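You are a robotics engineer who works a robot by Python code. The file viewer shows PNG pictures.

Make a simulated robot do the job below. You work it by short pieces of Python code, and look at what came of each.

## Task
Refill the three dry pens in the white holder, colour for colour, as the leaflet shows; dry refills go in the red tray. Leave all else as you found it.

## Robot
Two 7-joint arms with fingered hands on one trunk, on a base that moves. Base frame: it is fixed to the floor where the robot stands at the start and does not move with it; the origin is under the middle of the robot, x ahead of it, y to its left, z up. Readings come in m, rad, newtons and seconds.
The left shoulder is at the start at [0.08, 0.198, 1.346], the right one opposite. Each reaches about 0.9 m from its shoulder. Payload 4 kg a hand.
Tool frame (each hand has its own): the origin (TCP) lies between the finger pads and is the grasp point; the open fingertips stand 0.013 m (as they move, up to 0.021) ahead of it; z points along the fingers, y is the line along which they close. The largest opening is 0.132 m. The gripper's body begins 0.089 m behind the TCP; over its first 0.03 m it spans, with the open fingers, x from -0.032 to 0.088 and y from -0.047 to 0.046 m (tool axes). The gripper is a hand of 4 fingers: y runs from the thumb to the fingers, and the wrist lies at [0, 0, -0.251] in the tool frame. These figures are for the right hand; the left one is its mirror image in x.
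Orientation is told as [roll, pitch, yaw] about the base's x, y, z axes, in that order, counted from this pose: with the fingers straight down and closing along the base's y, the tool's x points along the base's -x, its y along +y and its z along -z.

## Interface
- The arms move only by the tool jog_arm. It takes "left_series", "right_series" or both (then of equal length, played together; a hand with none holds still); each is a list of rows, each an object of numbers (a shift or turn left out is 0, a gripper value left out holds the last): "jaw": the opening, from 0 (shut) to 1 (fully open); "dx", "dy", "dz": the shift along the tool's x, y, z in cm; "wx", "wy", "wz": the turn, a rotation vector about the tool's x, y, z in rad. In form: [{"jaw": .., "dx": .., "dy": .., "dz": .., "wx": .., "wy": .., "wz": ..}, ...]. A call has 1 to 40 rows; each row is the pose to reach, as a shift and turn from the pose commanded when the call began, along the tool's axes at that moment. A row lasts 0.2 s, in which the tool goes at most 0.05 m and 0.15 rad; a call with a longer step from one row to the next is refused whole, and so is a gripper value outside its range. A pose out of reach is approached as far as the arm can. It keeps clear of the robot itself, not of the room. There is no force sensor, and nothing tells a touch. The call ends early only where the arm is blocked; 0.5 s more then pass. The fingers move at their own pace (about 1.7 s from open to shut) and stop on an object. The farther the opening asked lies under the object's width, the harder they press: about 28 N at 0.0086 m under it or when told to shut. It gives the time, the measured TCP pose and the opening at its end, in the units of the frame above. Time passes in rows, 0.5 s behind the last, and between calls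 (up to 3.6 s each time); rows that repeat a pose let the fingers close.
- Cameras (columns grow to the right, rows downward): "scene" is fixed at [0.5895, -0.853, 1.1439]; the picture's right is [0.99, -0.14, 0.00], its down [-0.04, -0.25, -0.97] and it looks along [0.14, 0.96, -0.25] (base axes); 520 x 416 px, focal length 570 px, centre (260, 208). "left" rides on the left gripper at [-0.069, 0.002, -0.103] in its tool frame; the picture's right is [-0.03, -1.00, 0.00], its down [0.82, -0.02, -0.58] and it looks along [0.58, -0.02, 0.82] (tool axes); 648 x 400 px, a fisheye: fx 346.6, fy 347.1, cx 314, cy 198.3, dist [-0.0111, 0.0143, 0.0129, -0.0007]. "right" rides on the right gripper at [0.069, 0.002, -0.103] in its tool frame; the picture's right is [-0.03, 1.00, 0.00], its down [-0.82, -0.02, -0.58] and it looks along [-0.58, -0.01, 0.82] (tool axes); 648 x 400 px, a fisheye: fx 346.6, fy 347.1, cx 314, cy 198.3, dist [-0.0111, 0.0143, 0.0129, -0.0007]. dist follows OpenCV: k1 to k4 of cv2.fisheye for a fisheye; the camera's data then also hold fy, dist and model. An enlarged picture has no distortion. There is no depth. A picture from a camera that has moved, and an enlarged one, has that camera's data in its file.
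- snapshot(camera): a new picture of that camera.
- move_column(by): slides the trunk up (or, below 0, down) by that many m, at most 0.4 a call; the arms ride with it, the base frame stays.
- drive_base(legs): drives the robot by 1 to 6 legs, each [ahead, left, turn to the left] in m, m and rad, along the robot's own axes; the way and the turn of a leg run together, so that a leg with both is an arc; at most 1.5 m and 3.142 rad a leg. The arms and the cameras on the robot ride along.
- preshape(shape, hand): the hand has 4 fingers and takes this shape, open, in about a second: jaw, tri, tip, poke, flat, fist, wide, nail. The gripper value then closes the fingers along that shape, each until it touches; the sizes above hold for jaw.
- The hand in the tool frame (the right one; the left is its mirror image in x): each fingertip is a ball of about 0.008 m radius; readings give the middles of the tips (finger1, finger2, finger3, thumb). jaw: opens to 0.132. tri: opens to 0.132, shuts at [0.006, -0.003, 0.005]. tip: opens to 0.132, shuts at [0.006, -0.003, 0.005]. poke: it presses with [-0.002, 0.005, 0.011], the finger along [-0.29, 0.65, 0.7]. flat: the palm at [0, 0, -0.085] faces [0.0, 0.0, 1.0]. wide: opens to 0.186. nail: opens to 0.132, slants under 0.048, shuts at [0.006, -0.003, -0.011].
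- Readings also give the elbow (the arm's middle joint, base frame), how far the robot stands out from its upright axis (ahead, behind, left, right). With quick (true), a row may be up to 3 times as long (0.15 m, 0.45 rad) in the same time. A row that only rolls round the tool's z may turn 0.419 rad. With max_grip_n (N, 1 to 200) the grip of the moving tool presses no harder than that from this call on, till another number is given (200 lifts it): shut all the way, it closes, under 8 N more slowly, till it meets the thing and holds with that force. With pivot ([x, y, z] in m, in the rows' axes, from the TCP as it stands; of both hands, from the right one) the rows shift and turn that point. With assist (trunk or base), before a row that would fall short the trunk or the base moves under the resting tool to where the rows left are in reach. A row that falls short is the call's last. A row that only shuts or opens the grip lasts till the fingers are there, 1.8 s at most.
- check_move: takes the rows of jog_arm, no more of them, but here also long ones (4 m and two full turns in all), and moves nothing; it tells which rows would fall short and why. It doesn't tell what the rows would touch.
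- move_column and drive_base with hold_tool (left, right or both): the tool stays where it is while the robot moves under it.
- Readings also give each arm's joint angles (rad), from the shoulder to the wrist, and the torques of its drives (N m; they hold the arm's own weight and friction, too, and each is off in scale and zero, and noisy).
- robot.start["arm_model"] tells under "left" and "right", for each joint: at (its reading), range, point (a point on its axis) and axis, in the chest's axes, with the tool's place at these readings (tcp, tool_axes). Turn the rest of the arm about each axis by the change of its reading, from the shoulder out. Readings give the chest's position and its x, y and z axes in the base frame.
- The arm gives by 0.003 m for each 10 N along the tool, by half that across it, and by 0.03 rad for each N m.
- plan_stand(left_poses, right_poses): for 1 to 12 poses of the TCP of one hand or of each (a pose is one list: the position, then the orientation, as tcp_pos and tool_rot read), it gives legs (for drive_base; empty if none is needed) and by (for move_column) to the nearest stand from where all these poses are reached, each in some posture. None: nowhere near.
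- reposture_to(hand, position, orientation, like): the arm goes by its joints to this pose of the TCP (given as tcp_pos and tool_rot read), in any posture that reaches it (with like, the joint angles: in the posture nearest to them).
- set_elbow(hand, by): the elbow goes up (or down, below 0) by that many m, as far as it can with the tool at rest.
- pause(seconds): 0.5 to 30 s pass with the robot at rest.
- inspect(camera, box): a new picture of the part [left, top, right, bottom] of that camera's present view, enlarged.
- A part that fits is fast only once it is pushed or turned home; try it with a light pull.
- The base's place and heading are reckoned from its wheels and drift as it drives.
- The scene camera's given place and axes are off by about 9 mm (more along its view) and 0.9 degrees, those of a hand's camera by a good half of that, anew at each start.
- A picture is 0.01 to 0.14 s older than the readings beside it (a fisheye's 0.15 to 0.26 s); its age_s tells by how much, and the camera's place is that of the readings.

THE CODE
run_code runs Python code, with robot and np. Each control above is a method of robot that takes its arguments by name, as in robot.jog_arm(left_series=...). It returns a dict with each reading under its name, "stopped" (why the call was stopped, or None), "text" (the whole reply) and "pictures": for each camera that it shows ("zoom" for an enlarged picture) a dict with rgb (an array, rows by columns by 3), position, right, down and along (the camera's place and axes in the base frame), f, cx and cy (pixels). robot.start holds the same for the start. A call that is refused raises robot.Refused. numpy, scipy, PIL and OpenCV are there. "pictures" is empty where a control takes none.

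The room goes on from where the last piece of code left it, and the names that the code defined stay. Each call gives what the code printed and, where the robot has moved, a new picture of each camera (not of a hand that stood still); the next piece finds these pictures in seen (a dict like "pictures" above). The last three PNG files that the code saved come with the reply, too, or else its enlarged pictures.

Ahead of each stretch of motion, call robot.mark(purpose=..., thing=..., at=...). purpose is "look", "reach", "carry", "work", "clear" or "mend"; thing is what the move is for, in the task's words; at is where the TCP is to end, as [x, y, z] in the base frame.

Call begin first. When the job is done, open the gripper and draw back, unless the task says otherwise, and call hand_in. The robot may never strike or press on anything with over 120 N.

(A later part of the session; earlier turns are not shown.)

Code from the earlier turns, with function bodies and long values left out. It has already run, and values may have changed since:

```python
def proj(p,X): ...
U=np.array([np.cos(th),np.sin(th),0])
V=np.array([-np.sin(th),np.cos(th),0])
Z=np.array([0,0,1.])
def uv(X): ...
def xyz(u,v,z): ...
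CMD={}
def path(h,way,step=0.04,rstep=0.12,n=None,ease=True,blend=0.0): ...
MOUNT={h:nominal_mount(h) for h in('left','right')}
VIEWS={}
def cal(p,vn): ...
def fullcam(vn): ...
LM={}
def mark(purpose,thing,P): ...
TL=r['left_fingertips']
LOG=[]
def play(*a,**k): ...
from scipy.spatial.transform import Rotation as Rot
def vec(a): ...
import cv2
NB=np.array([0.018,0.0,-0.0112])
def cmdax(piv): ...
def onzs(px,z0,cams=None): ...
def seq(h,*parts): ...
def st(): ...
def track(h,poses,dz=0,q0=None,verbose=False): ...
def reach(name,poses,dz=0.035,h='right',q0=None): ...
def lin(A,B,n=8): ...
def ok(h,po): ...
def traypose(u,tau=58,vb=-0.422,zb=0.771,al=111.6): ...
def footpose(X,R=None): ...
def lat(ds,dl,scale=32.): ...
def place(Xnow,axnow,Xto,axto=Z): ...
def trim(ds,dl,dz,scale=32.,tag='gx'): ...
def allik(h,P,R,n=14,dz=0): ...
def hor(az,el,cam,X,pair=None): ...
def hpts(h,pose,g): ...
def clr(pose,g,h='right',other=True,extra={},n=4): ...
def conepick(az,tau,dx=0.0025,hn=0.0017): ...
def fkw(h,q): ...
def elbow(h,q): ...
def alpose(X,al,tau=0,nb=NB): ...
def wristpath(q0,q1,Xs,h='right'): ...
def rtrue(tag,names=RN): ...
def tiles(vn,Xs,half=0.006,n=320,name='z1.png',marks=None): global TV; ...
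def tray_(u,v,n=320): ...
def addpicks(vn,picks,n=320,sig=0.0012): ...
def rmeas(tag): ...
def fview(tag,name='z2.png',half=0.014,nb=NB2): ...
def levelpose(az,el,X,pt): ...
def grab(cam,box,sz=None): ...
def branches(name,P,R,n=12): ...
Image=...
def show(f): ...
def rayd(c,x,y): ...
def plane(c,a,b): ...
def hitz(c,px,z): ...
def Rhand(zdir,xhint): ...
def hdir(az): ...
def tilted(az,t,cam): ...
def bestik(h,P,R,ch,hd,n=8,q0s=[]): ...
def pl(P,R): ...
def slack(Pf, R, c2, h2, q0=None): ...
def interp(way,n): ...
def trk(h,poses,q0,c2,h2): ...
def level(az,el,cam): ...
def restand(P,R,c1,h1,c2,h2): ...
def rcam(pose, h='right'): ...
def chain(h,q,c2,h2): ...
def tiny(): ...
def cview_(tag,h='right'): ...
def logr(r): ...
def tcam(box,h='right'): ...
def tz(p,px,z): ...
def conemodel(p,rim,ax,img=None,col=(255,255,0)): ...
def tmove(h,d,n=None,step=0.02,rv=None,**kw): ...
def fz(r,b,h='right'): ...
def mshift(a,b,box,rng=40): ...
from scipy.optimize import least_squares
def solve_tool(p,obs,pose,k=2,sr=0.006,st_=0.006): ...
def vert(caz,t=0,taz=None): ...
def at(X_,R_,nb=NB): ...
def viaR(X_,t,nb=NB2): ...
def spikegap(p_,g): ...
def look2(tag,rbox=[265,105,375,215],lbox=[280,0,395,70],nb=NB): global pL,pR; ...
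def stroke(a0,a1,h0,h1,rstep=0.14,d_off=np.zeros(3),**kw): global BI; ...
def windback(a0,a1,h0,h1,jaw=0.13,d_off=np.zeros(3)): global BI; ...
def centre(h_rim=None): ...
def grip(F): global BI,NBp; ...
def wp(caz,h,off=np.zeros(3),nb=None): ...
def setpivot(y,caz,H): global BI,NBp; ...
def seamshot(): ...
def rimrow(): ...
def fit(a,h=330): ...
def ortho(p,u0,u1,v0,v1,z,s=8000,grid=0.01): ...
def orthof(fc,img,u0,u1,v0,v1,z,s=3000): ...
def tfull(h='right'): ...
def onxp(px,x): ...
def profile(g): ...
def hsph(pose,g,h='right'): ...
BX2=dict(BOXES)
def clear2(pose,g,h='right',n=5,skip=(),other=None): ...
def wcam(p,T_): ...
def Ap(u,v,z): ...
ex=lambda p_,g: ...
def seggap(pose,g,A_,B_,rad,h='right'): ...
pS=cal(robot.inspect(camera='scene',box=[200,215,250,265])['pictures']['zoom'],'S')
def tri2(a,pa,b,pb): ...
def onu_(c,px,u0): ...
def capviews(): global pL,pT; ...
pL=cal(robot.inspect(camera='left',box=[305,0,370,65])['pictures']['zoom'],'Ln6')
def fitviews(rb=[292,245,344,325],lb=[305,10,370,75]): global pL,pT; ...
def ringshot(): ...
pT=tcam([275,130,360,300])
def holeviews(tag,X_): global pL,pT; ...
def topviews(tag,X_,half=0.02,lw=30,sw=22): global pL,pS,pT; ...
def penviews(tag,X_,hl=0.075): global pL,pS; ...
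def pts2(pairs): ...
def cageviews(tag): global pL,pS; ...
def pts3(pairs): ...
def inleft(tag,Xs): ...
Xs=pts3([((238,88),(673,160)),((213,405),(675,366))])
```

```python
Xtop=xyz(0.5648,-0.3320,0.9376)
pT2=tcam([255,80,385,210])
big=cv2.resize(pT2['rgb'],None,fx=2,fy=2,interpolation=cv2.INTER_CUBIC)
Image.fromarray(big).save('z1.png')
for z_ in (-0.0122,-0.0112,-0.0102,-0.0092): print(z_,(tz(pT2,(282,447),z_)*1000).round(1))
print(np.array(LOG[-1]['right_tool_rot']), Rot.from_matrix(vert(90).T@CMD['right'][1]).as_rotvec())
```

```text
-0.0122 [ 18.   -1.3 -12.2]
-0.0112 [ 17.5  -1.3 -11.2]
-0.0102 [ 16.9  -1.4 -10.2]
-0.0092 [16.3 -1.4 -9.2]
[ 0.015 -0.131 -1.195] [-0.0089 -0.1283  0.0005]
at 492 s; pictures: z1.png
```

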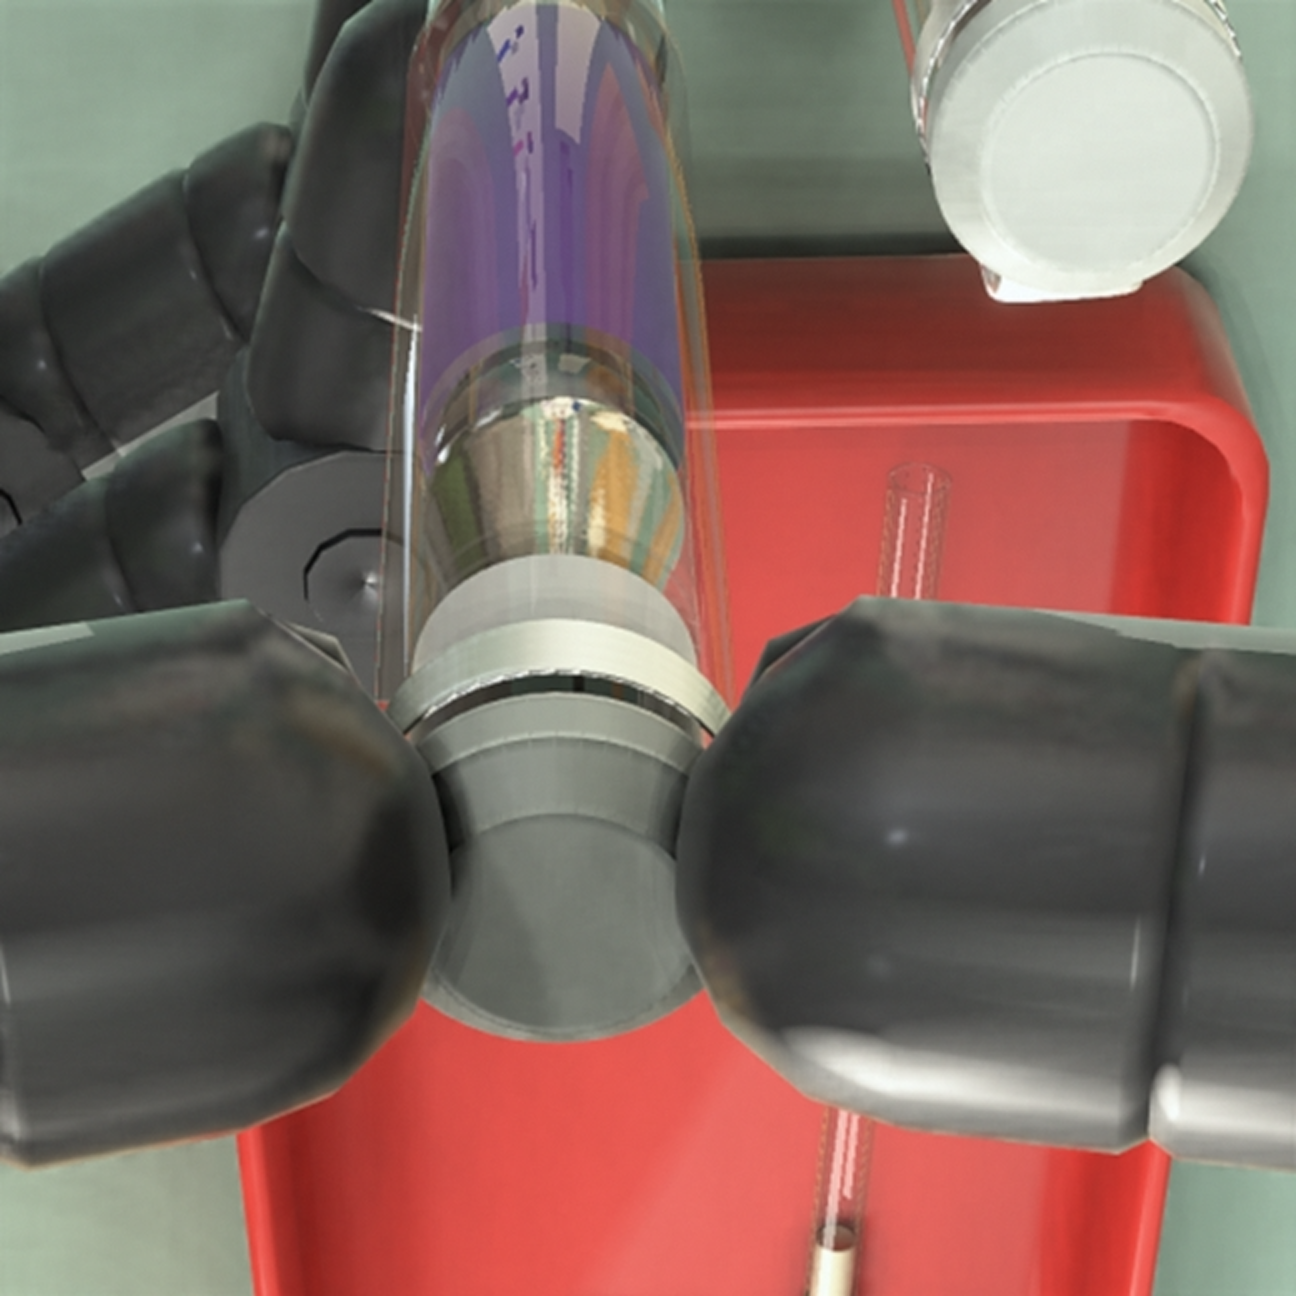

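```python
Tr=solve_tool(pT2,[(Xtop,(565,923),0.3),(LM['topg'],(1098,162),0.3)],CMD['right'],k=2)
print('cap top in tool',(Tr[1].T@(Xtop-Tr[0])*1000).round(1))
# disc diameters as a check
c=wcam(pT2,Tr)
print('green disc',np.linalg.norm(hitz(c,(981/2,175/2),0.903)-hitz(c,(1216/2,150/2),0.903))*1000, np.linalg.norm(hitz(c,(1115/2,54/2),0.903)-hitz(c,(1080/2,270/2),0.903))*1000)
print('purple disc',np.linalg.norm(hitz(c,(565/2,814/2),0.9376)-hitz(c,(565/2,1033/2),0.9376))*1000)
tiny()
```

```text
shift uvz [-2.3  4.1  3.4] rot [-0.0012  0.0001  0.0004] res [0.09 0.08]
cap top in tool [13.6 -1.5 -6.4]
green disc 8.974031233302586 8.75385244841313
purple disc 9.014645771903433
at 492 s; pictures: z0.png
```

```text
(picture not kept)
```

```python
full=tcam([0,0,648,400]) if False else None
def tproj(X_,T_):
    "fisheye pixel of a world point in the right camera for the tool pose T_"
    t,Rm_=MOUNT['right'];Xc=Rm_.T@(T_[1].T@(X_-T_[0])-t);r_=np.hypot(Xc[0],Xc[1]);th=np.arctan2(r_,Xc[2])
    td=th*(1-0.0111*th**2+0.0143*th**4+0.0129*th**6-0.0007*th**8)
    return np.array([314+346.6*td*Xc[0]/r_,198.3+347.1*td*Xc[1]/r_])
def tiles(names,T_,half=12,extra={}):
    "small enlarged views round the predicted places of landmarks; the prediction is marked"
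    global TL
    TL={};ims=[]
    for n in names:
        X_=extra.get(n,LM.get(n));q=tproj(X_,T_)
        if not(half<q[0]<648-half and half<q[1]<400-half): print(n,'out',q.round());continue
        p=tcam([int(q[0])-half,int(q[1])-half,int(q[0])+half,int(q[1])+half]);TL[n]=(p,X_)
        im=cv2.resize(p['rgb'],(324,324),interpolation=cv2.INTER_AREA);s=324/p['rgb'].shape[0];a=proj(wcam(p,T_),X_)*s
        cv2.drawMarker(im,(int(a[0]),int(a[1])),(255,0,0),cv2.MARKER_CROSS,10,1);cv2.putText(im,'%s %d,%d'%(n,a[0],a[1]),(4,16),0,0.55,(0,0,255),2);ims.append(im)
    while len(ims)%5: ims.append(np.zeros((324,324,3),np.uint8))
    Image.fromarray(np.vstack([np.hstack(ims[i:i+5]) for i in range(0,len(ims),5)])).save('z1.png')
tiles(['topg','pin1','pin2','pin3','peg1','peg2','peg3','cBR','cFR','bc1','tp','ty','pin5','peg5'],Tr)
```

```text
tp out [653. 200.]
at 492 s; pictures: z1.png
```

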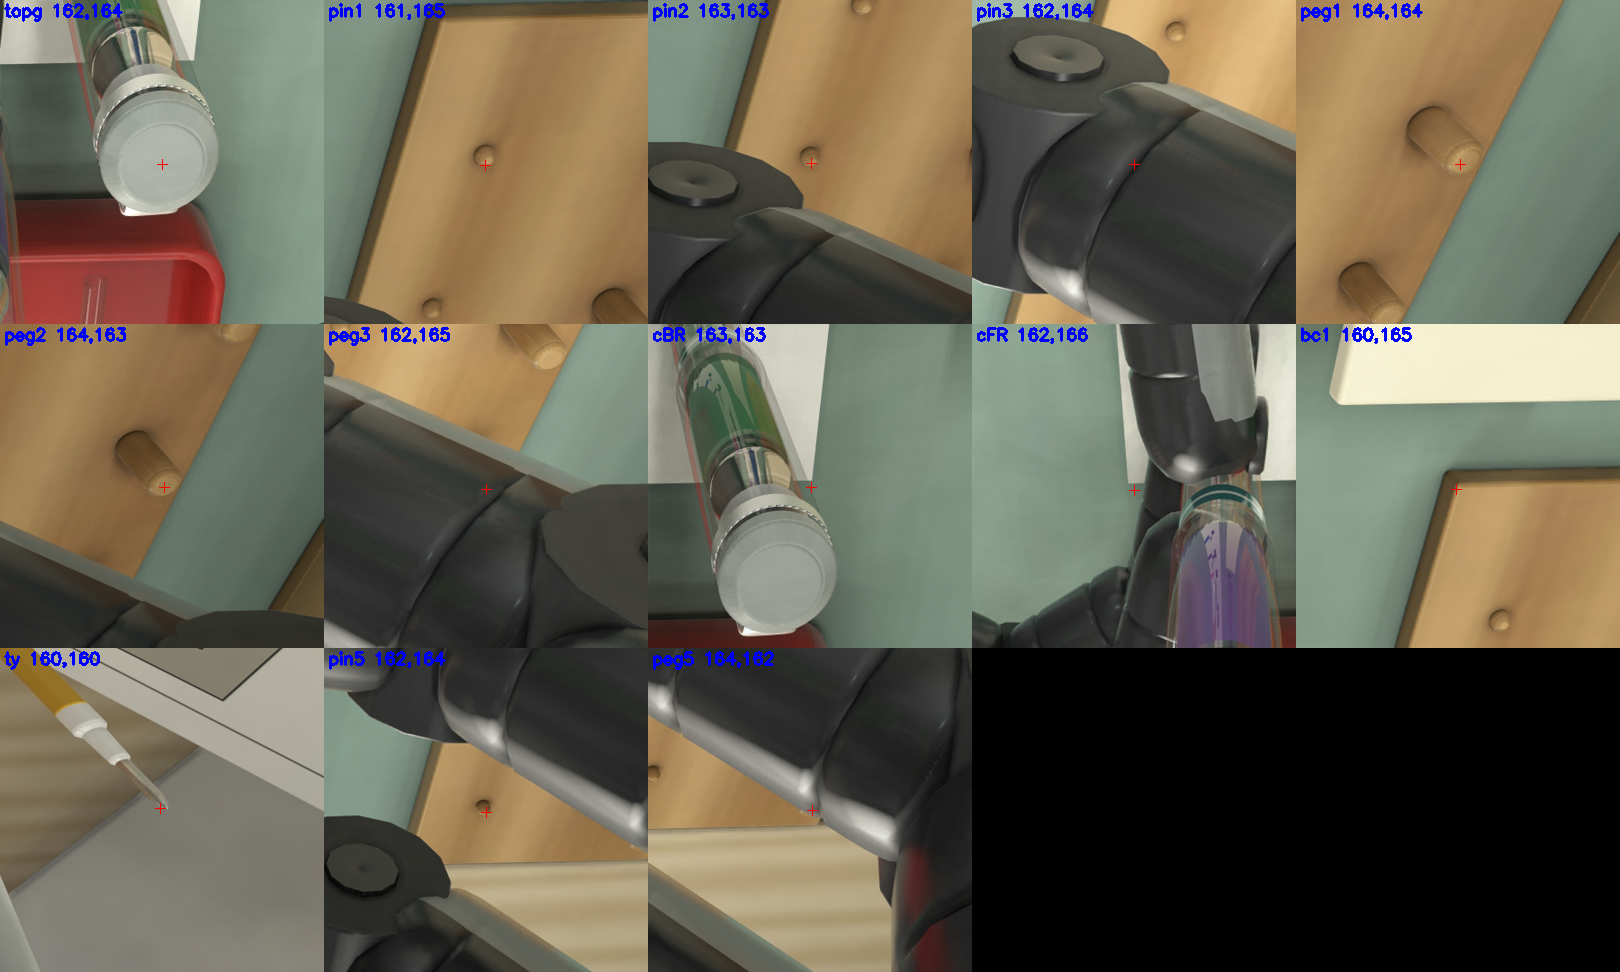

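```python
def solve_tiles(obs,pose,more=[],sr=0.008,st_=0.008):
    "obs: {name:(x,y)} in tile pixels; more: [(cam,world point,px,sigma mm)]"
    L=[(TL[n][0],TL[n][1],np.array(px)*TL[n][0]['rgb'].shape[0]/324,0.5) for n,px in obs.items()]+more
    P_,R_=pose
    def f(x):
        R2=R_@Rot.from_rotvec(x[3:]).as_matrix();res=[]
        for p,X_,px,sg in L:
            o,d=rayd(p,*px);res+=list(np.cross(R2.T@(X_-P_-x[:3])-o,d)/(sg*1e-3))
        return np.r_[res,x[3:]/sr,x[:3]/st_]
    s=least_squares(f,np.zeros(6),x_scale=1e-3);x=s.x
    T_=(P_+x[:3],R_@Rot.from_rotvec(x[3:]).as_matrix());b=(T_[0]+T_[1]@NB)-(P_+R_@NB)
    print('pinch true',uv(T_[0]+T_[1]@NB).round(4),'minus cmd',(np.array([b@U,b@V,b[2]])*1000).round(1),'rot',x[3:].round(4),'res',np.round([np.linalg.norm(s.fun[3*i:3*i+3])*L[i][3] for i in range(len(L))],2))
    return T_
Tr=solve_tiles(dict(topg=(161,164),pin1=(162,158),pin2=(163,158),peg1=(167,157),peg2=(165,157),cBR=(164,156),cFR=(157,159),ty=(167,159),pin5=(161,160)),CMD['right'])
print('cap top from the right camera',uv(hitz(wcam(pT2,Tr),(282.5,461.5),0.9376)),'in tool',(Tr[1].T@(hitz(wcam(pT2,Tr),(282.5,461.5),0.9376)-Tr[0])*1000).round(1))
tiny()
```

```text
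pinch true [ 0.5666 -0.3281  0.9396] minus cmd [-1.9  2.9  1.2] rot [-0.0045 -0.0068  0.001 ] res [0.31 0.18 0.23 0.12 0.34 0.46 0.07 0.33 0.06]
cap top from the right camera [ 0.5653 -0.3315  0.9376] in tool [15.  -1.4 -8.7]
at 492 s; pictures: z0.png
```

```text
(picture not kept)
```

```python
CBt=xyz(0.5647,-0.3319,0.9143);BI=vec([-0.0019,0.0029,-0.0003]);NBp=NB+np.array([0,-0.001,0])
tgt=wp(90,18.8,vec([0.0002,0.0002,0]))
print(clear2(tgt,20,other=(VIEWS['Lp3']['fit'],6,'left')))
mark('reach','purple cap',tgt[0])
po=[CMD['right']]+path('right',[tgt],n=4)
r=play(right=po+[po[-1]],rjaw=0.15)
tiles(['topg','pin1','pin2','peg1','peg2','cBR','cFR','ty','pin5','bc1'],(CMD['right'][0]+BI,CMD['right'][1]))
import shutil;shutil.copy('z1.png','z2.png')
topviews('Lp4',xyz(0.5646,-0.3321,0.934))
```

```text
{'green': 21.7, 'other': 44.1, 'blue': 50.7, 'pens': 96.9, 'plate': 124.1}
right t 494.4 uvz [ 0.5648 -0.3504  0.923 ] err mm(uvz) [-3.   2.2  0.8] rot err [-0.003 -0.014 -0.002] gap 0.0195
  tips [[0.0179, 0.0174, -0.0112], [-0.0177, 0.0183, -0.0106], [-0.0178, -0.0179, -0.0104], [0.0183, -0.0181, -0.0114]] 
  q [-0.314, -0.639, 1.018, 1.485, 0.869, -2.36, 1.173] chest [0.2717, -0.1447, 1.3977]
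at 494 s; pictures: scene, right, left, z2.png, z1.png
```

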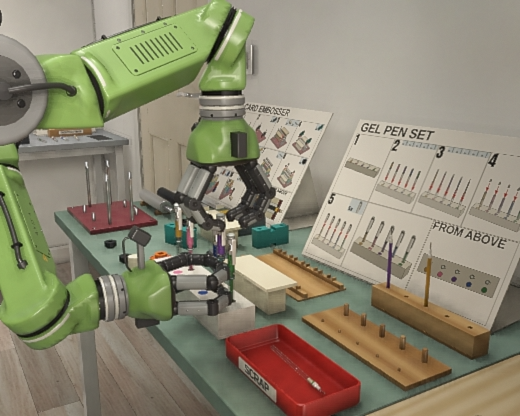

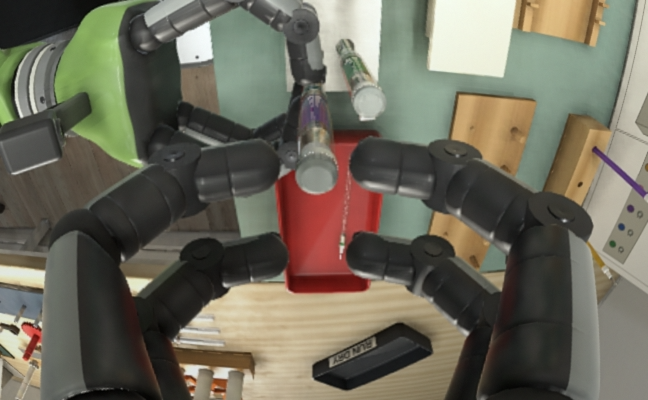

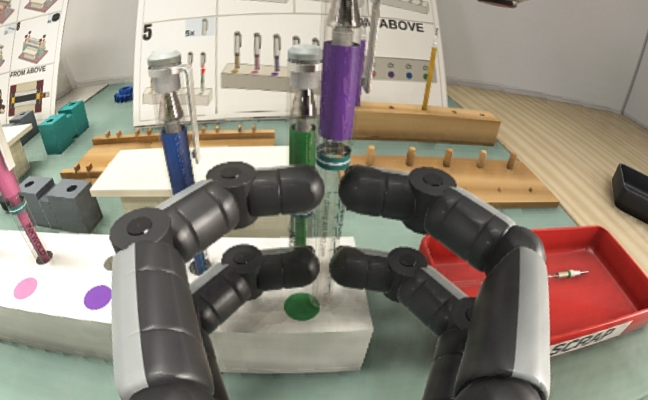

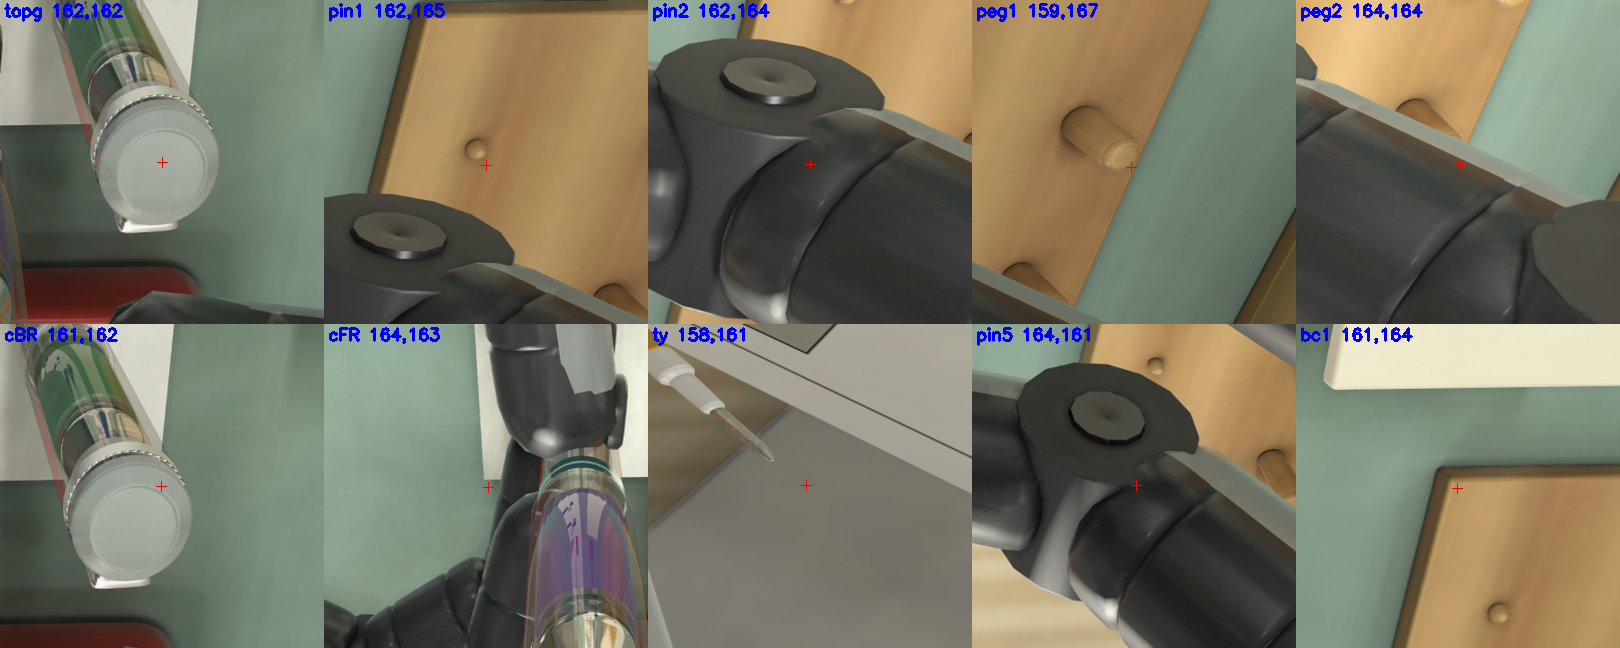

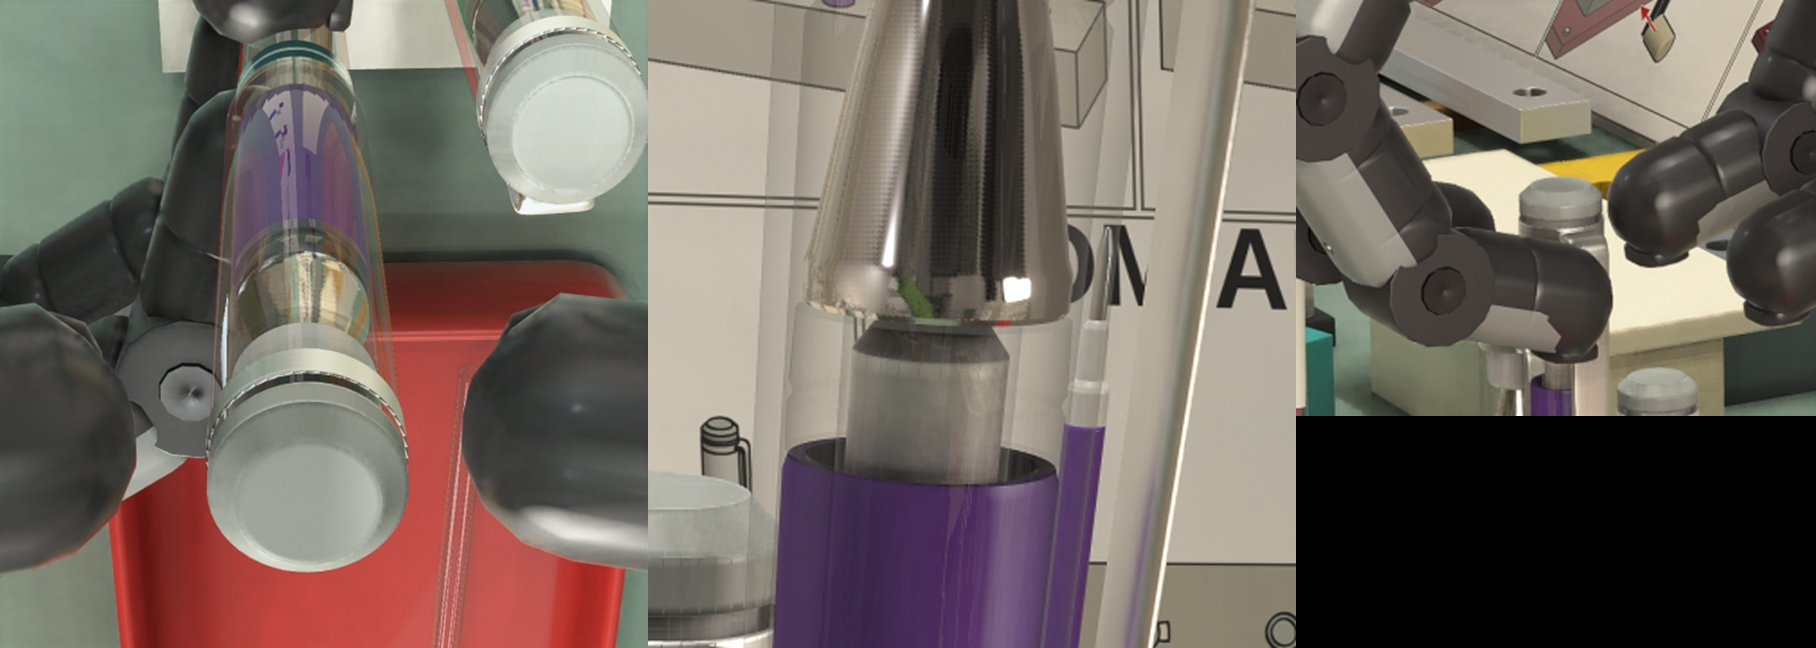

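```python
Tr=solve_tiles(dict(topg=(161,175),pin1=(153,150),peg1=(149,151),cFR=(160,156),ty=(125,137)),CMD['right'])
Xc=hitz(wcam(pT,Tr),(308,502),0.9376)
print('cap top',uv(Xc),'in tool',(Tr[1].T@(Xc-Tr[0])*1000).round(1))
print('axis at ball depth',(Tr[1].T@(Xc-Z*0.005-Tr[0])*1000).round(1))
print(uv(onu_(pS,(1560-1296,186),0.565)))
tiny()
```

```text
pinch true [ 0.5659 -0.33    0.934 ] minus cmd [-1.9  4.6  0.6] rot [-0.0068 -0.0204  0.0017] res [0.58 0.5  0.44 0.09 0.39]
cap top [ 0.5661 -0.3323  0.9376] in tool [ 15.7   0.2 -14.7]
axis at ball depth [15.8  0.2 -9.7]
[ 0.565  -0.3319  0.9381]
at 494 s; pictures: z0.png
```

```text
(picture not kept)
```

```python
def ptrim(d,rv=None,n=2,nb=NB,**kw):
    "shift (tool mm) and turn about the pinch point"
    P_,R_=CMD['right'];R2=R_ if rv is None else R_@Rot.from_rotvec(rv).as_matrix()
    tg=at(P_+R_@nb+R_@np.array(d)/1000,R2,nb);po=path('right',[tg],n=n)
    return play(right=po+[po[-1]],**kw)
r=ptrim([-2.3,0.8,0.7],rv=[0.004,0.014,0])
pT=tcam([255,80,385,210]);Image.fromarray(pT['rgb']).save('z1.png')
for z_ in (-0.0152,-0.0157): print(proj(pT,np.array([0.018,-0.0006,z_])))
```

```text
right t 495.1 uvz [ 0.5658 -0.3524  0.922 ] err mm(uvz) [-2.8  2.3  0.8] rot err [-0.005 -0.013 -0.   ] gap 0.0195
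  tips [[0.0179, 0.0174, -0.0112], [-0.0177, 0.0183, -0.0106], [-0.0178, -0.0179, -0.0104], [0.0183, -0.0181, -0.0114]] 
  q [-0.293, -0.635, 1.018, 1.482, 0.883, -2.358, 1.154] chest [0.2718, -0.1446, 1.3977]
[293.7656 473.127 ]
[293.7645 477.5324]
at 495 s; pictures: scene, z1.png
```

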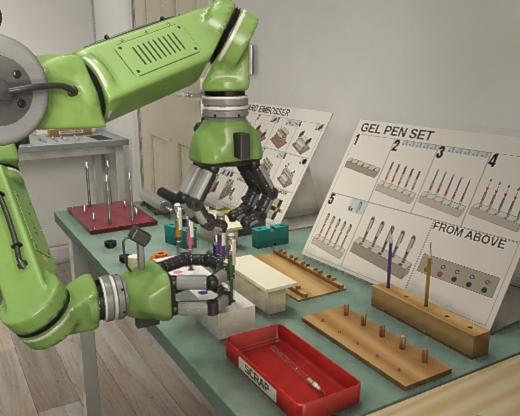

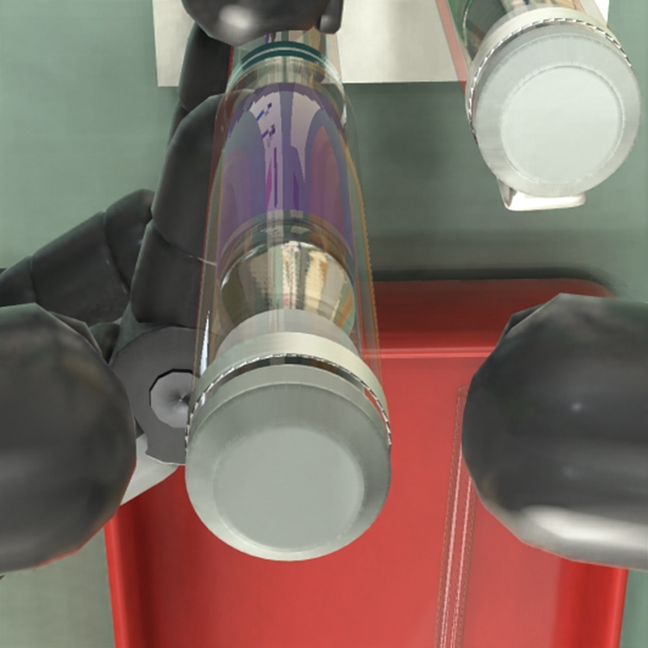

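```python
mark('work','purple cap',CMD['right'][0]+Z*0.007)
t=grip(22);b0=LOG[-1]
s0=ringshot()
pT=tcam([255,80,385,210]);Image.fromarray(np.hstack([pT['rgb'],np.pad(s0,((0,168),(0,0),(0,0)))])).save('z1.png')
print(b0['right_joint torques'],b0['left_joint torques'],uv(np.array(b0['right_tcp_pos'])))
```

```text
tips [[17.8, 11.8, -10.8], [-17.9, 5.9, -12.1], [-18.2, -5.1, -13.0], [18.7, -11.8, -10.8]]
[0.54, 2.86, 8.69, 5.23, 0.12, 0.15, 0.14] [0.45, 6.35, 5.77, 3.56, -0.37, -0.04, 0.0] [ 0.5658 -0.3523  0.9224]
at 497 s; pictures: scene, right, z1.png
```

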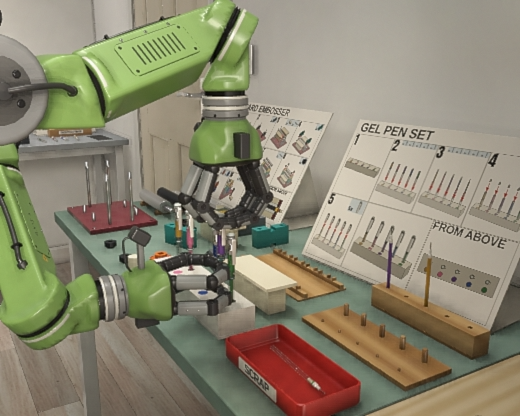

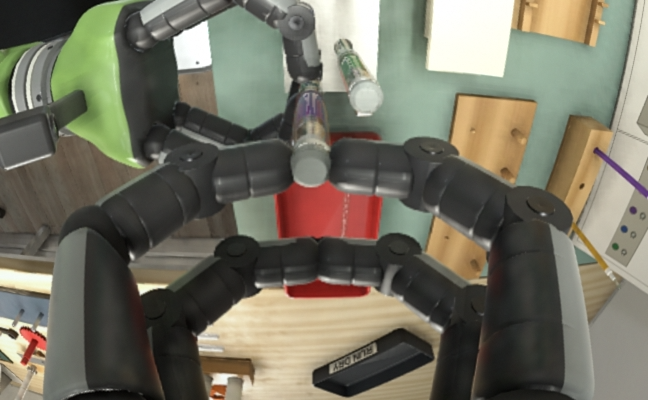

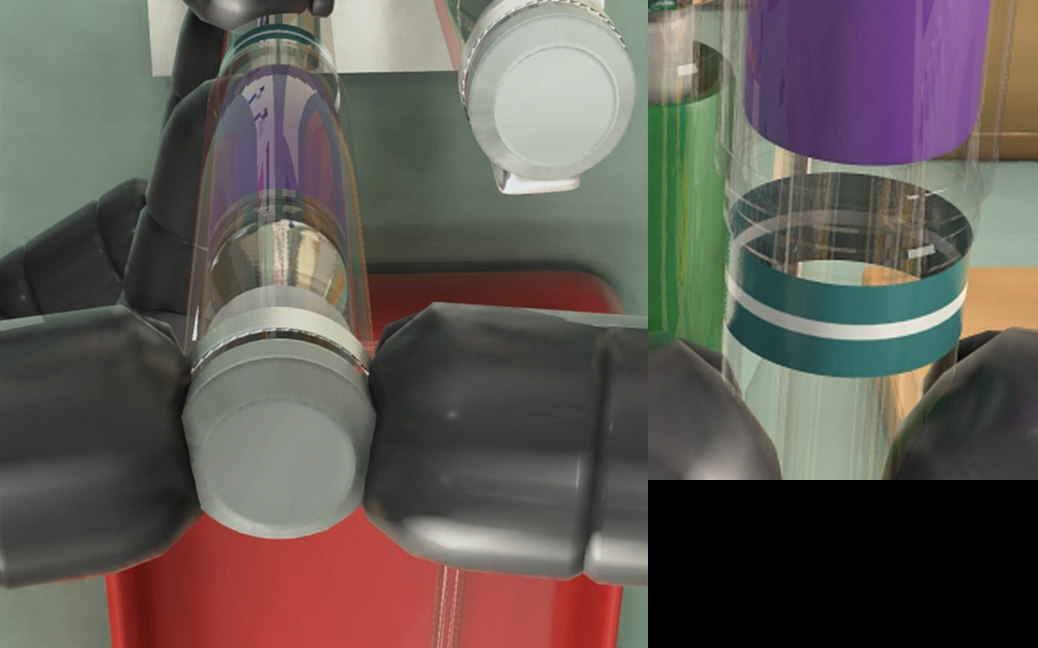

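```python
P0,R0=CMD['right']
po=[(P0+Z*d/1000,R0) for d in (1.3,2.6,3.9,5.2,6.5,8,8)]
r=play(right=po);print(fz(r,b0),fz(r,b0,'left'))
s1=ringshot();pT=tcam([255,80,385,210]);Image.fromarray(np.hstack([pT['rgb'],np.pad(s0,((0,168),(0,0),(0,0))),np.pad(s1,((0,168),(0,0),(0,0)))])).save('z1.png')
print(mshift(s0,s1,(90,280,310,380)))
```

```text
right t 498.6 uvz [ 0.5659 -0.3512  0.9286] err mm(uvz) [-2.6  3.5 -0.6] rot err [-0.009 -0.014 -0.002] gap 0.0015
  tips [[0.0175, 0.0101, -0.0099], [-0.0179, 0.0059, -0.0121], [-0.0182, -0.0051, -0.013], [0.019, -0.0125, -0.0102]] 
  q [-0.295, -0.644, 1.042, 1.478, 0.894, -2.382, 1.171] chest [0.2719, -0.1445, 1.3977]
[ 0.33  2.58  4.13  2.58  0.24  0.18 -0.01] [-0.4  -1.91 -2.05 -1.34  0.74 -0.31 -0.07]
(-4, -14, 0.96)
at 499 s; pictures: scene, right, z1.png
```

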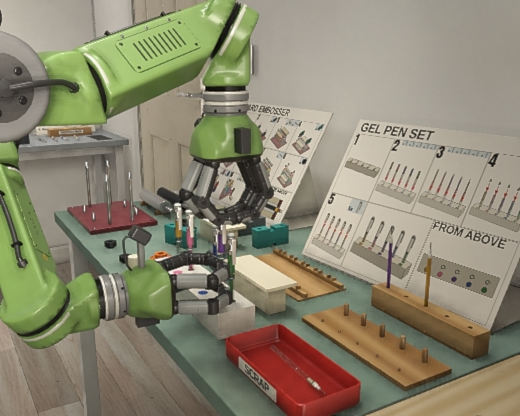

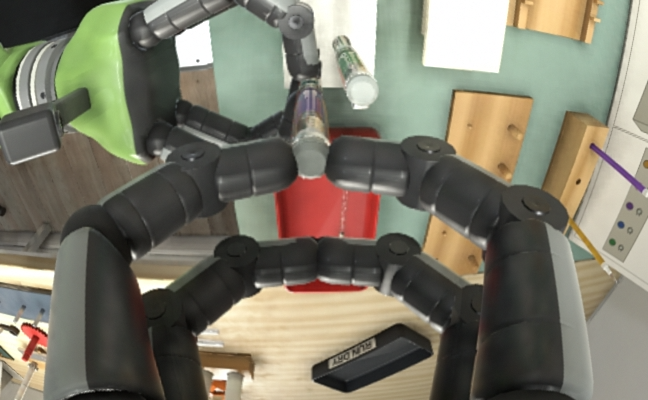

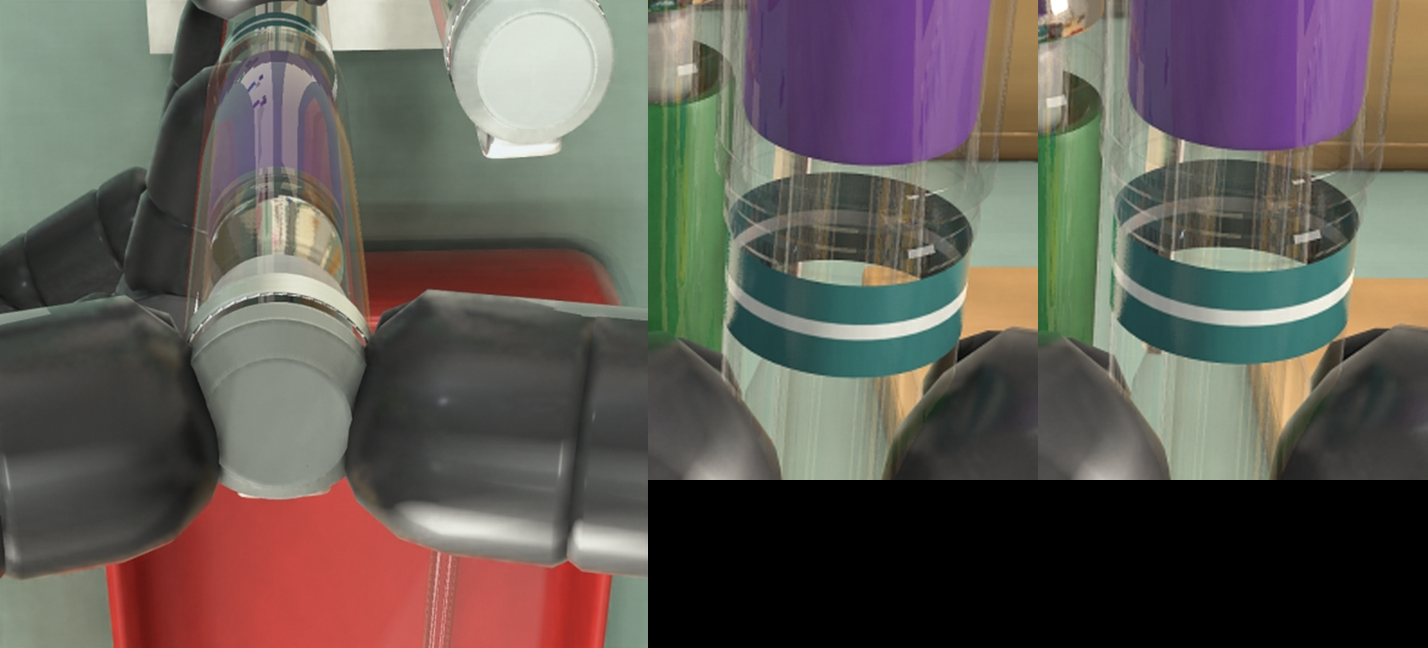

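```python
tgt=(P0-Z*0.0068+vec([-0.0003,0.0,0]),R0)
print(clear2((tgt[0]+BI,tgt[1]),15,other=(VIEWS['Lp3']['fit'],6,'left')))
mark('mend','purple cap',tgt[0])
po=[CMD['right']]+path('right',[tgt],n=4)
r=play(right=po+[po[-1]],rjaw=0.14)
s1=ringshot();pT=tcam([255,80,385,260]);Image.fromarray(np.hstack([pT['rgb'],np.pad(s0,((0,168),(0,0),(0,0))),np.pad(s1,((0,168),(0,0),(0,0)))])).save('z1.png')
for z_ in (-0.021,-0.022): print(proj(pT,np.array([0.018,-0.0006,z_])))
```

```text
{'green': 14.5, 'other': 40.0, 'blue': 46.8, 'pens': 94.5, 'holder': 116.9}
right t 501.0 uvz [ 0.5645 -0.351   0.9156] err mm(uvz) [-3.7  3.8  1.2] rot err [ 0.002 -0.009 -0.   ] gap 0.0185
  tips [[0.0182, 0.017, -0.0114], [-0.0181, 0.0186, -0.0107], [-0.0179, -0.0176, -0.0111], [0.0194, -0.0165, -0.0109]] 
  q [-0.286, -0.632, 0.998, 1.478, 0.869, -2.327, 1.129] chest [0.2718, -0.1446, 1.3977]
[301.8758 383.4133]
[301.8741 390.5515]
at 501 s; pictures: scene, right, z1.png
```

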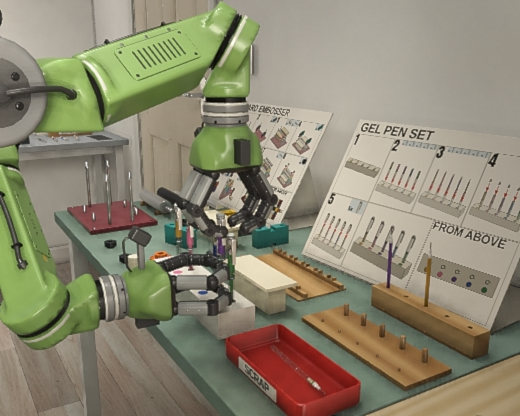

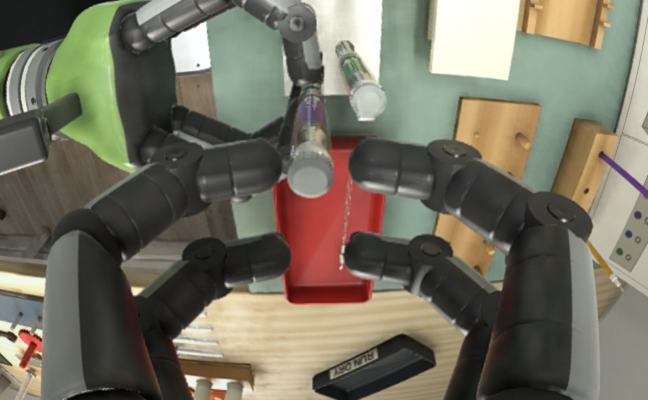

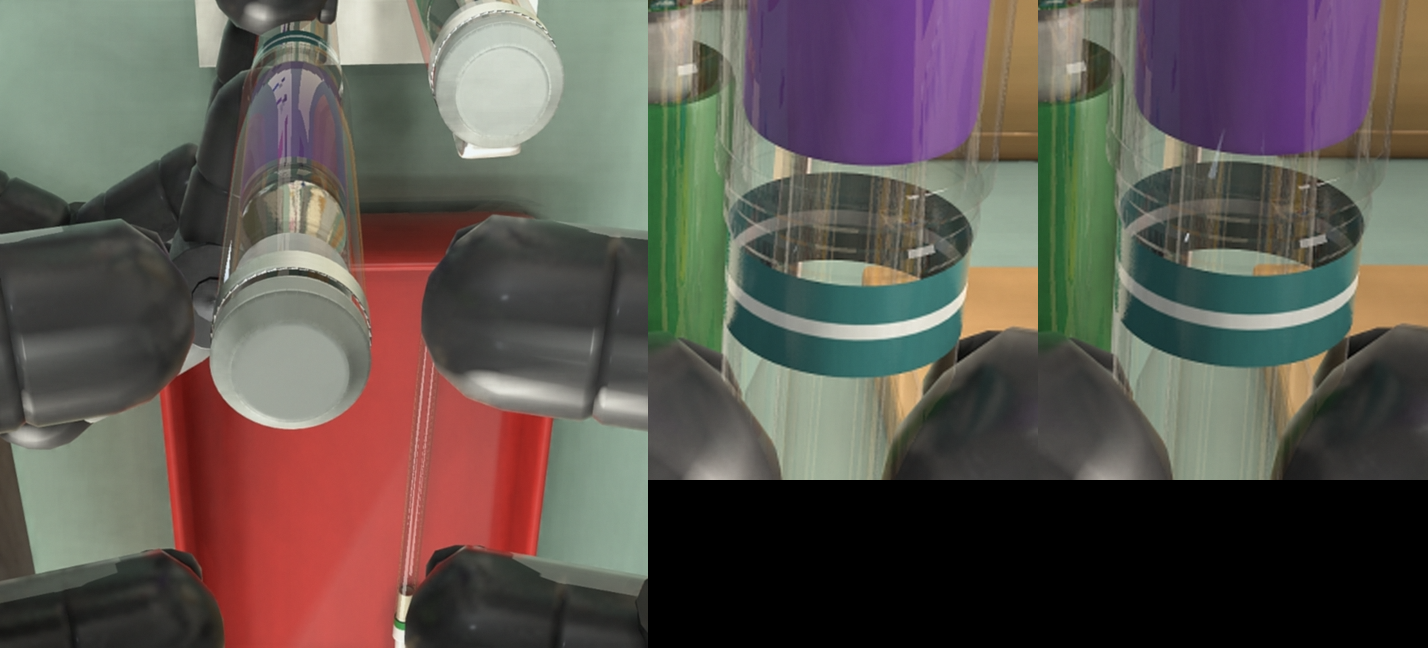

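```python
mark('work','purple cap',CMD['right'][0]+Z*0.009)
r=ptrim([1.3,-0.6,0],n=1,quiet=True)
t=grip(30);b0=LOG[-1];s0=ringshot();pA=tcam([255,80,385,260])['rgb']
P0,R0=CMD['right']
po=[(P0+Z*d/1000,R0) for d in (2,4,6,8,9.5,9.5)]
r=play(right=po);print(fz(r,b0),fz(r,b0,'left'))
s1=ringshot();pT=tcam([255,80,385,260]);Image.fromarray(np.hstack([pA[:,100:500],pT['rgb'][:,100:500],np.pad(s0,((0,168),(0,0),(0,0))),np.pad(s1,((0,168),(0,0),(0,0)))])).save('z1.png')
print(mshift(s0,s1,(90,280,310,380)))
```

```text
tips [[18.3, 10.3, -11.0], [-18.9, 5.2, -13.5], [-17.6, -5.3, -13.0], [17.0, -12.4, -11.3]]
right t 504.7 uvz [ 0.5649 -0.3505  0.9259] err mm(uvz) [-2.7  3.   1.9] rot err [ 0.003 -0.011 -0.   ] gap 0.0031
  tips [[0.0181, 0.011, -0.0101], [-0.0189, 0.0052, -0.0135], [-0.0176, -0.0053, -0.013], [0.0188, -0.0124, -0.0107]] 
  q [-0.293, -0.648, 1.037, 1.477, 0.892, -2.361, 1.159] chest [0.2718, -0.1445, 1.3977]
[ 0.1   0.66  0.23 -0.04  0.22  0.42  0.01] [-0.01  0.    0.09  0.47 -0.13 -0.29 -0.07]
(-2, -4, 0.98)
at 505 s; pictures: scene, right, z1.png
```

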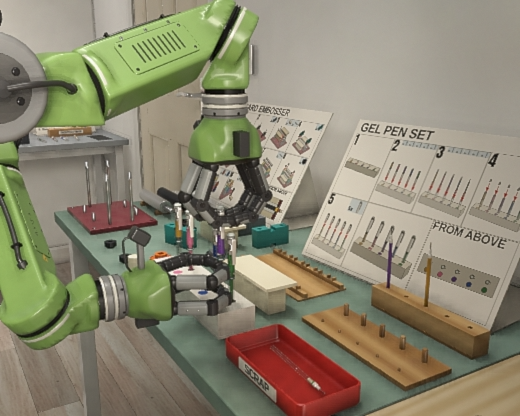

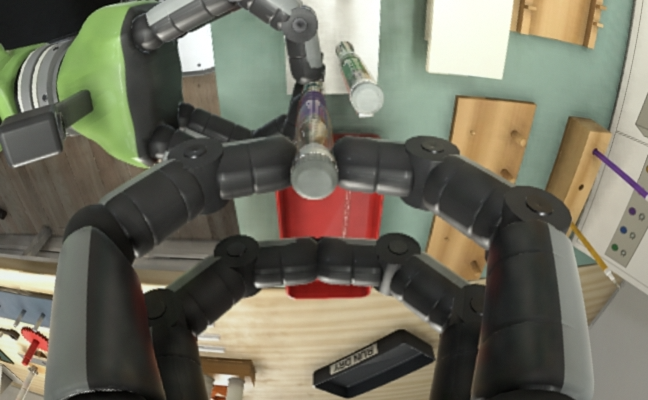

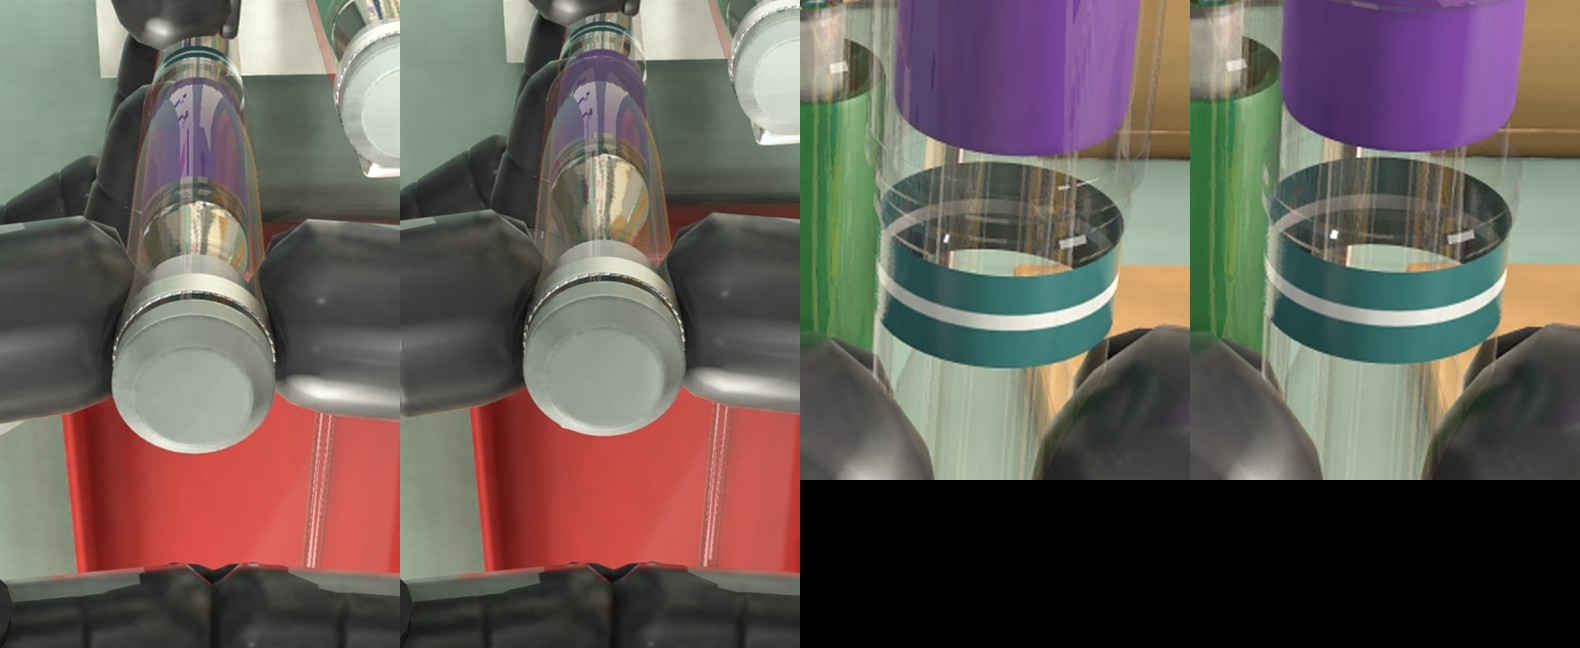

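```python
print(BX2.keys())
for k in ('peg1','peg2'):
  for caz in (90,110,130,160,180):
    tg=at(LM[k]*[1,1,0]+Z*(0.7676+0.060-0.0095),vert(caz))
    print(k,caz,clear2(tg,3),clear2(tg,18,n=2))
c2,h2,q=st()
P1=CMD['right'][0]+Z*0.052
tg=at(LM['peg1']*[1,1,0]+Z*(0.7862+0.060-0.0095+0.006)-BI,vert(90))
po=path('right',[(P1,R0),(P1+vec([0.05,-0.03,0]),R0),(tg[0]+Z*0.04,tg[1]),tg],blend=0.5)
Q,E=trk('right',po,q['right'],c2,h2);print(Q[[0,len(Q)//2,-1]].round(2),E.max())
```

```text
dict_keys(['table', 'holder', 'blue', 'pens', 'tray', 'board', 'plate', 'cream', 'pegs', 'refills', 'rack', 'grey', 'grey2', 'flat', 'rail1', 'rail2', 'cream2', 'teal', 'teal2', 'wheel', 'wheel2', 'green'])
peg1 90 {'refills': 21.5, 'pegs': 24.7, 'rack': 41.4, 'board': 43.1, 'table': 49.5} {'refills': 14.8, 'pegs': 26.5}
peg1 110 {'refills': 12.0, 'pegs': 24.5, 'rack': 33.8, 'board': 43.1, 'table': 49.5} {'refills': 5.7, 'pegs': 23.7}
peg1 130 {'refills': 9.2, 'pegs': 24.6, 'rack': 30.0, 'board': 43.1, 'table': 49.5} {'refills': 4.5, 'pegs': 24.1}
peg1 160 {'pegs': 24.5, 'refills': 25.5, 'rack': 30.1, 'board': 43.1, 'table': 49.5} {'pegs': 23.8, 'refills': 25.5}
peg1 180 {'pegs': 24.5, 'refills': 30.6, 'rack': 30.9, 'board': 43.1, 'table': 49.5} {'pegs': 23.7, 'rack': 30.4}
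peg2 90 {'refills': 21.0, 'pegs': 24.8, 'rack': 41.1, 'board': 43.1, 'table': 49.5} {'refills': 14.3, 'pegs': 26.6}
peg2 110 {'refills': 11.5, 'pegs': 24.5, 'rack': 33.5, 'board': 43.1, 'table': 49.5} {'refills': 5.2, 'pegs': 23.7}
peg2 130 {'refills': 8.7, 'pegs': 24.6, 'rack': 29.7, 'board': 43.1, 'table': 49.5} {'refills': 3.6, 'pegs': 24.2}
peg2 160 {'refills': 17.6, 'pegs': 24.5, 'rack': 29.7, 'board': 43.1, 'table': 49.5} {'refills': 15.4, 'pegs': 23.8}
peg2 180 {'pegs': 24.5, 'refills': 30.1, 'rack': 30.5, 'board': 43.1, 'table': 49.5} {'pegs': 23.7, 'rack': 30.0}
[[-0.27 -0.64  1.07  1.45  0.93 -2.41  1.17]
 [-0.1  -0.17  0.89  1.12  0.86 -2.31  0.93]
 [-0.06  0.19  0.5   0.85  0.6  -1.88  0.64]] 2.5441794796257866e-06
at 505 s; pictures: none, as the robot has not moved
```

```python
mark('carry','purple cap',tg[0]-Z*0.024)
r=play(right=[CMD['right']],rjaw=0.0,max_grip_n=7,quiet=True)
po=seq('right',([(P1,R0)],dict(step=0.013)))
r=play(right=po)
def capcheck():
    global pT,pS
    pT=tcam([265,60,375,230]);Image.fromarray(pT['rgb']).save('z1.png')
capcheck()
```

```text
right t 506.9 uvz [ 0.5639 -0.3506  0.9772] err mm(uvz) [-3.7  2.8  1.2] rot err [ 0.002 -0.009 -0.   ] gap 0.004
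  tips [[0.0178, 0.0105, -0.0108], [-0.0183, 0.0062, -0.0126], [-0.0186, -0.0059, -0.0116], [0.0187, -0.0126, -0.0112]] 
  q [-0.29, -0.73, 1.248, 1.45, 1.051, -2.569, 1.314] chest [0.2717, -0.1431, 1.3963]
at 507 s; pictures: scene, right, z1.png
```

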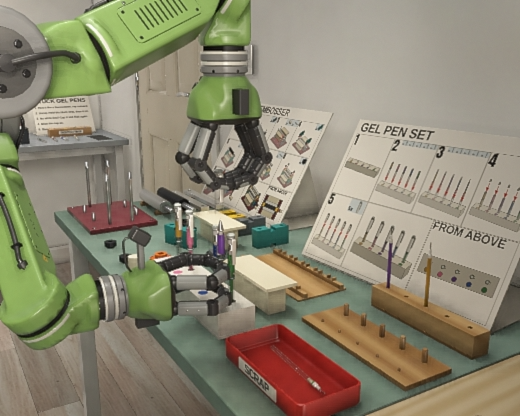

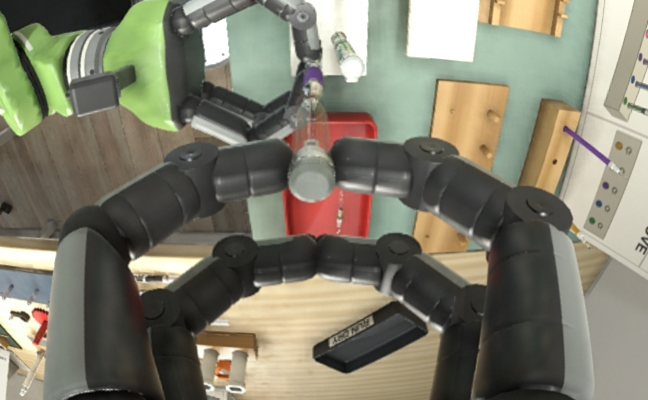

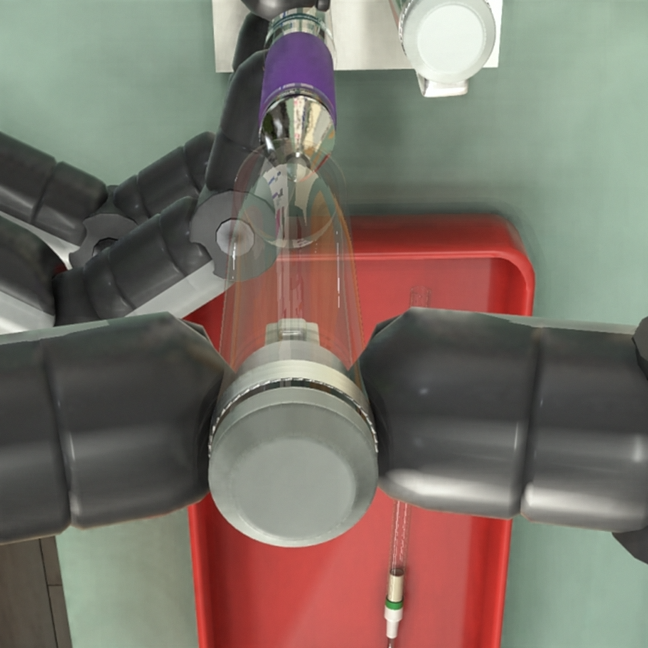

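```python
rimT=tz(pT,(291,196),0.040);topT=tz(pT,(294,485),-0.020);print(rimT*1000,topT*1000)
q_=proj(fullcam('S'),xyz(0.565,-0.332,0.955))
pS=cal(robot.inspect(camera='scene',box=[int(q_[0])-30,int(q_[1])-50,int(q_[0])+30,int(q_[1])+40])['pictures']['zoom'],'S')
Image.fromarray(fit(pS['rgb'],832)).save('z1.png')
```

```text
[17.383  -1.7116 40.    ] [ 17.2131  -1.1071 -20.    ]
at 507 s; pictures: z1.png
```

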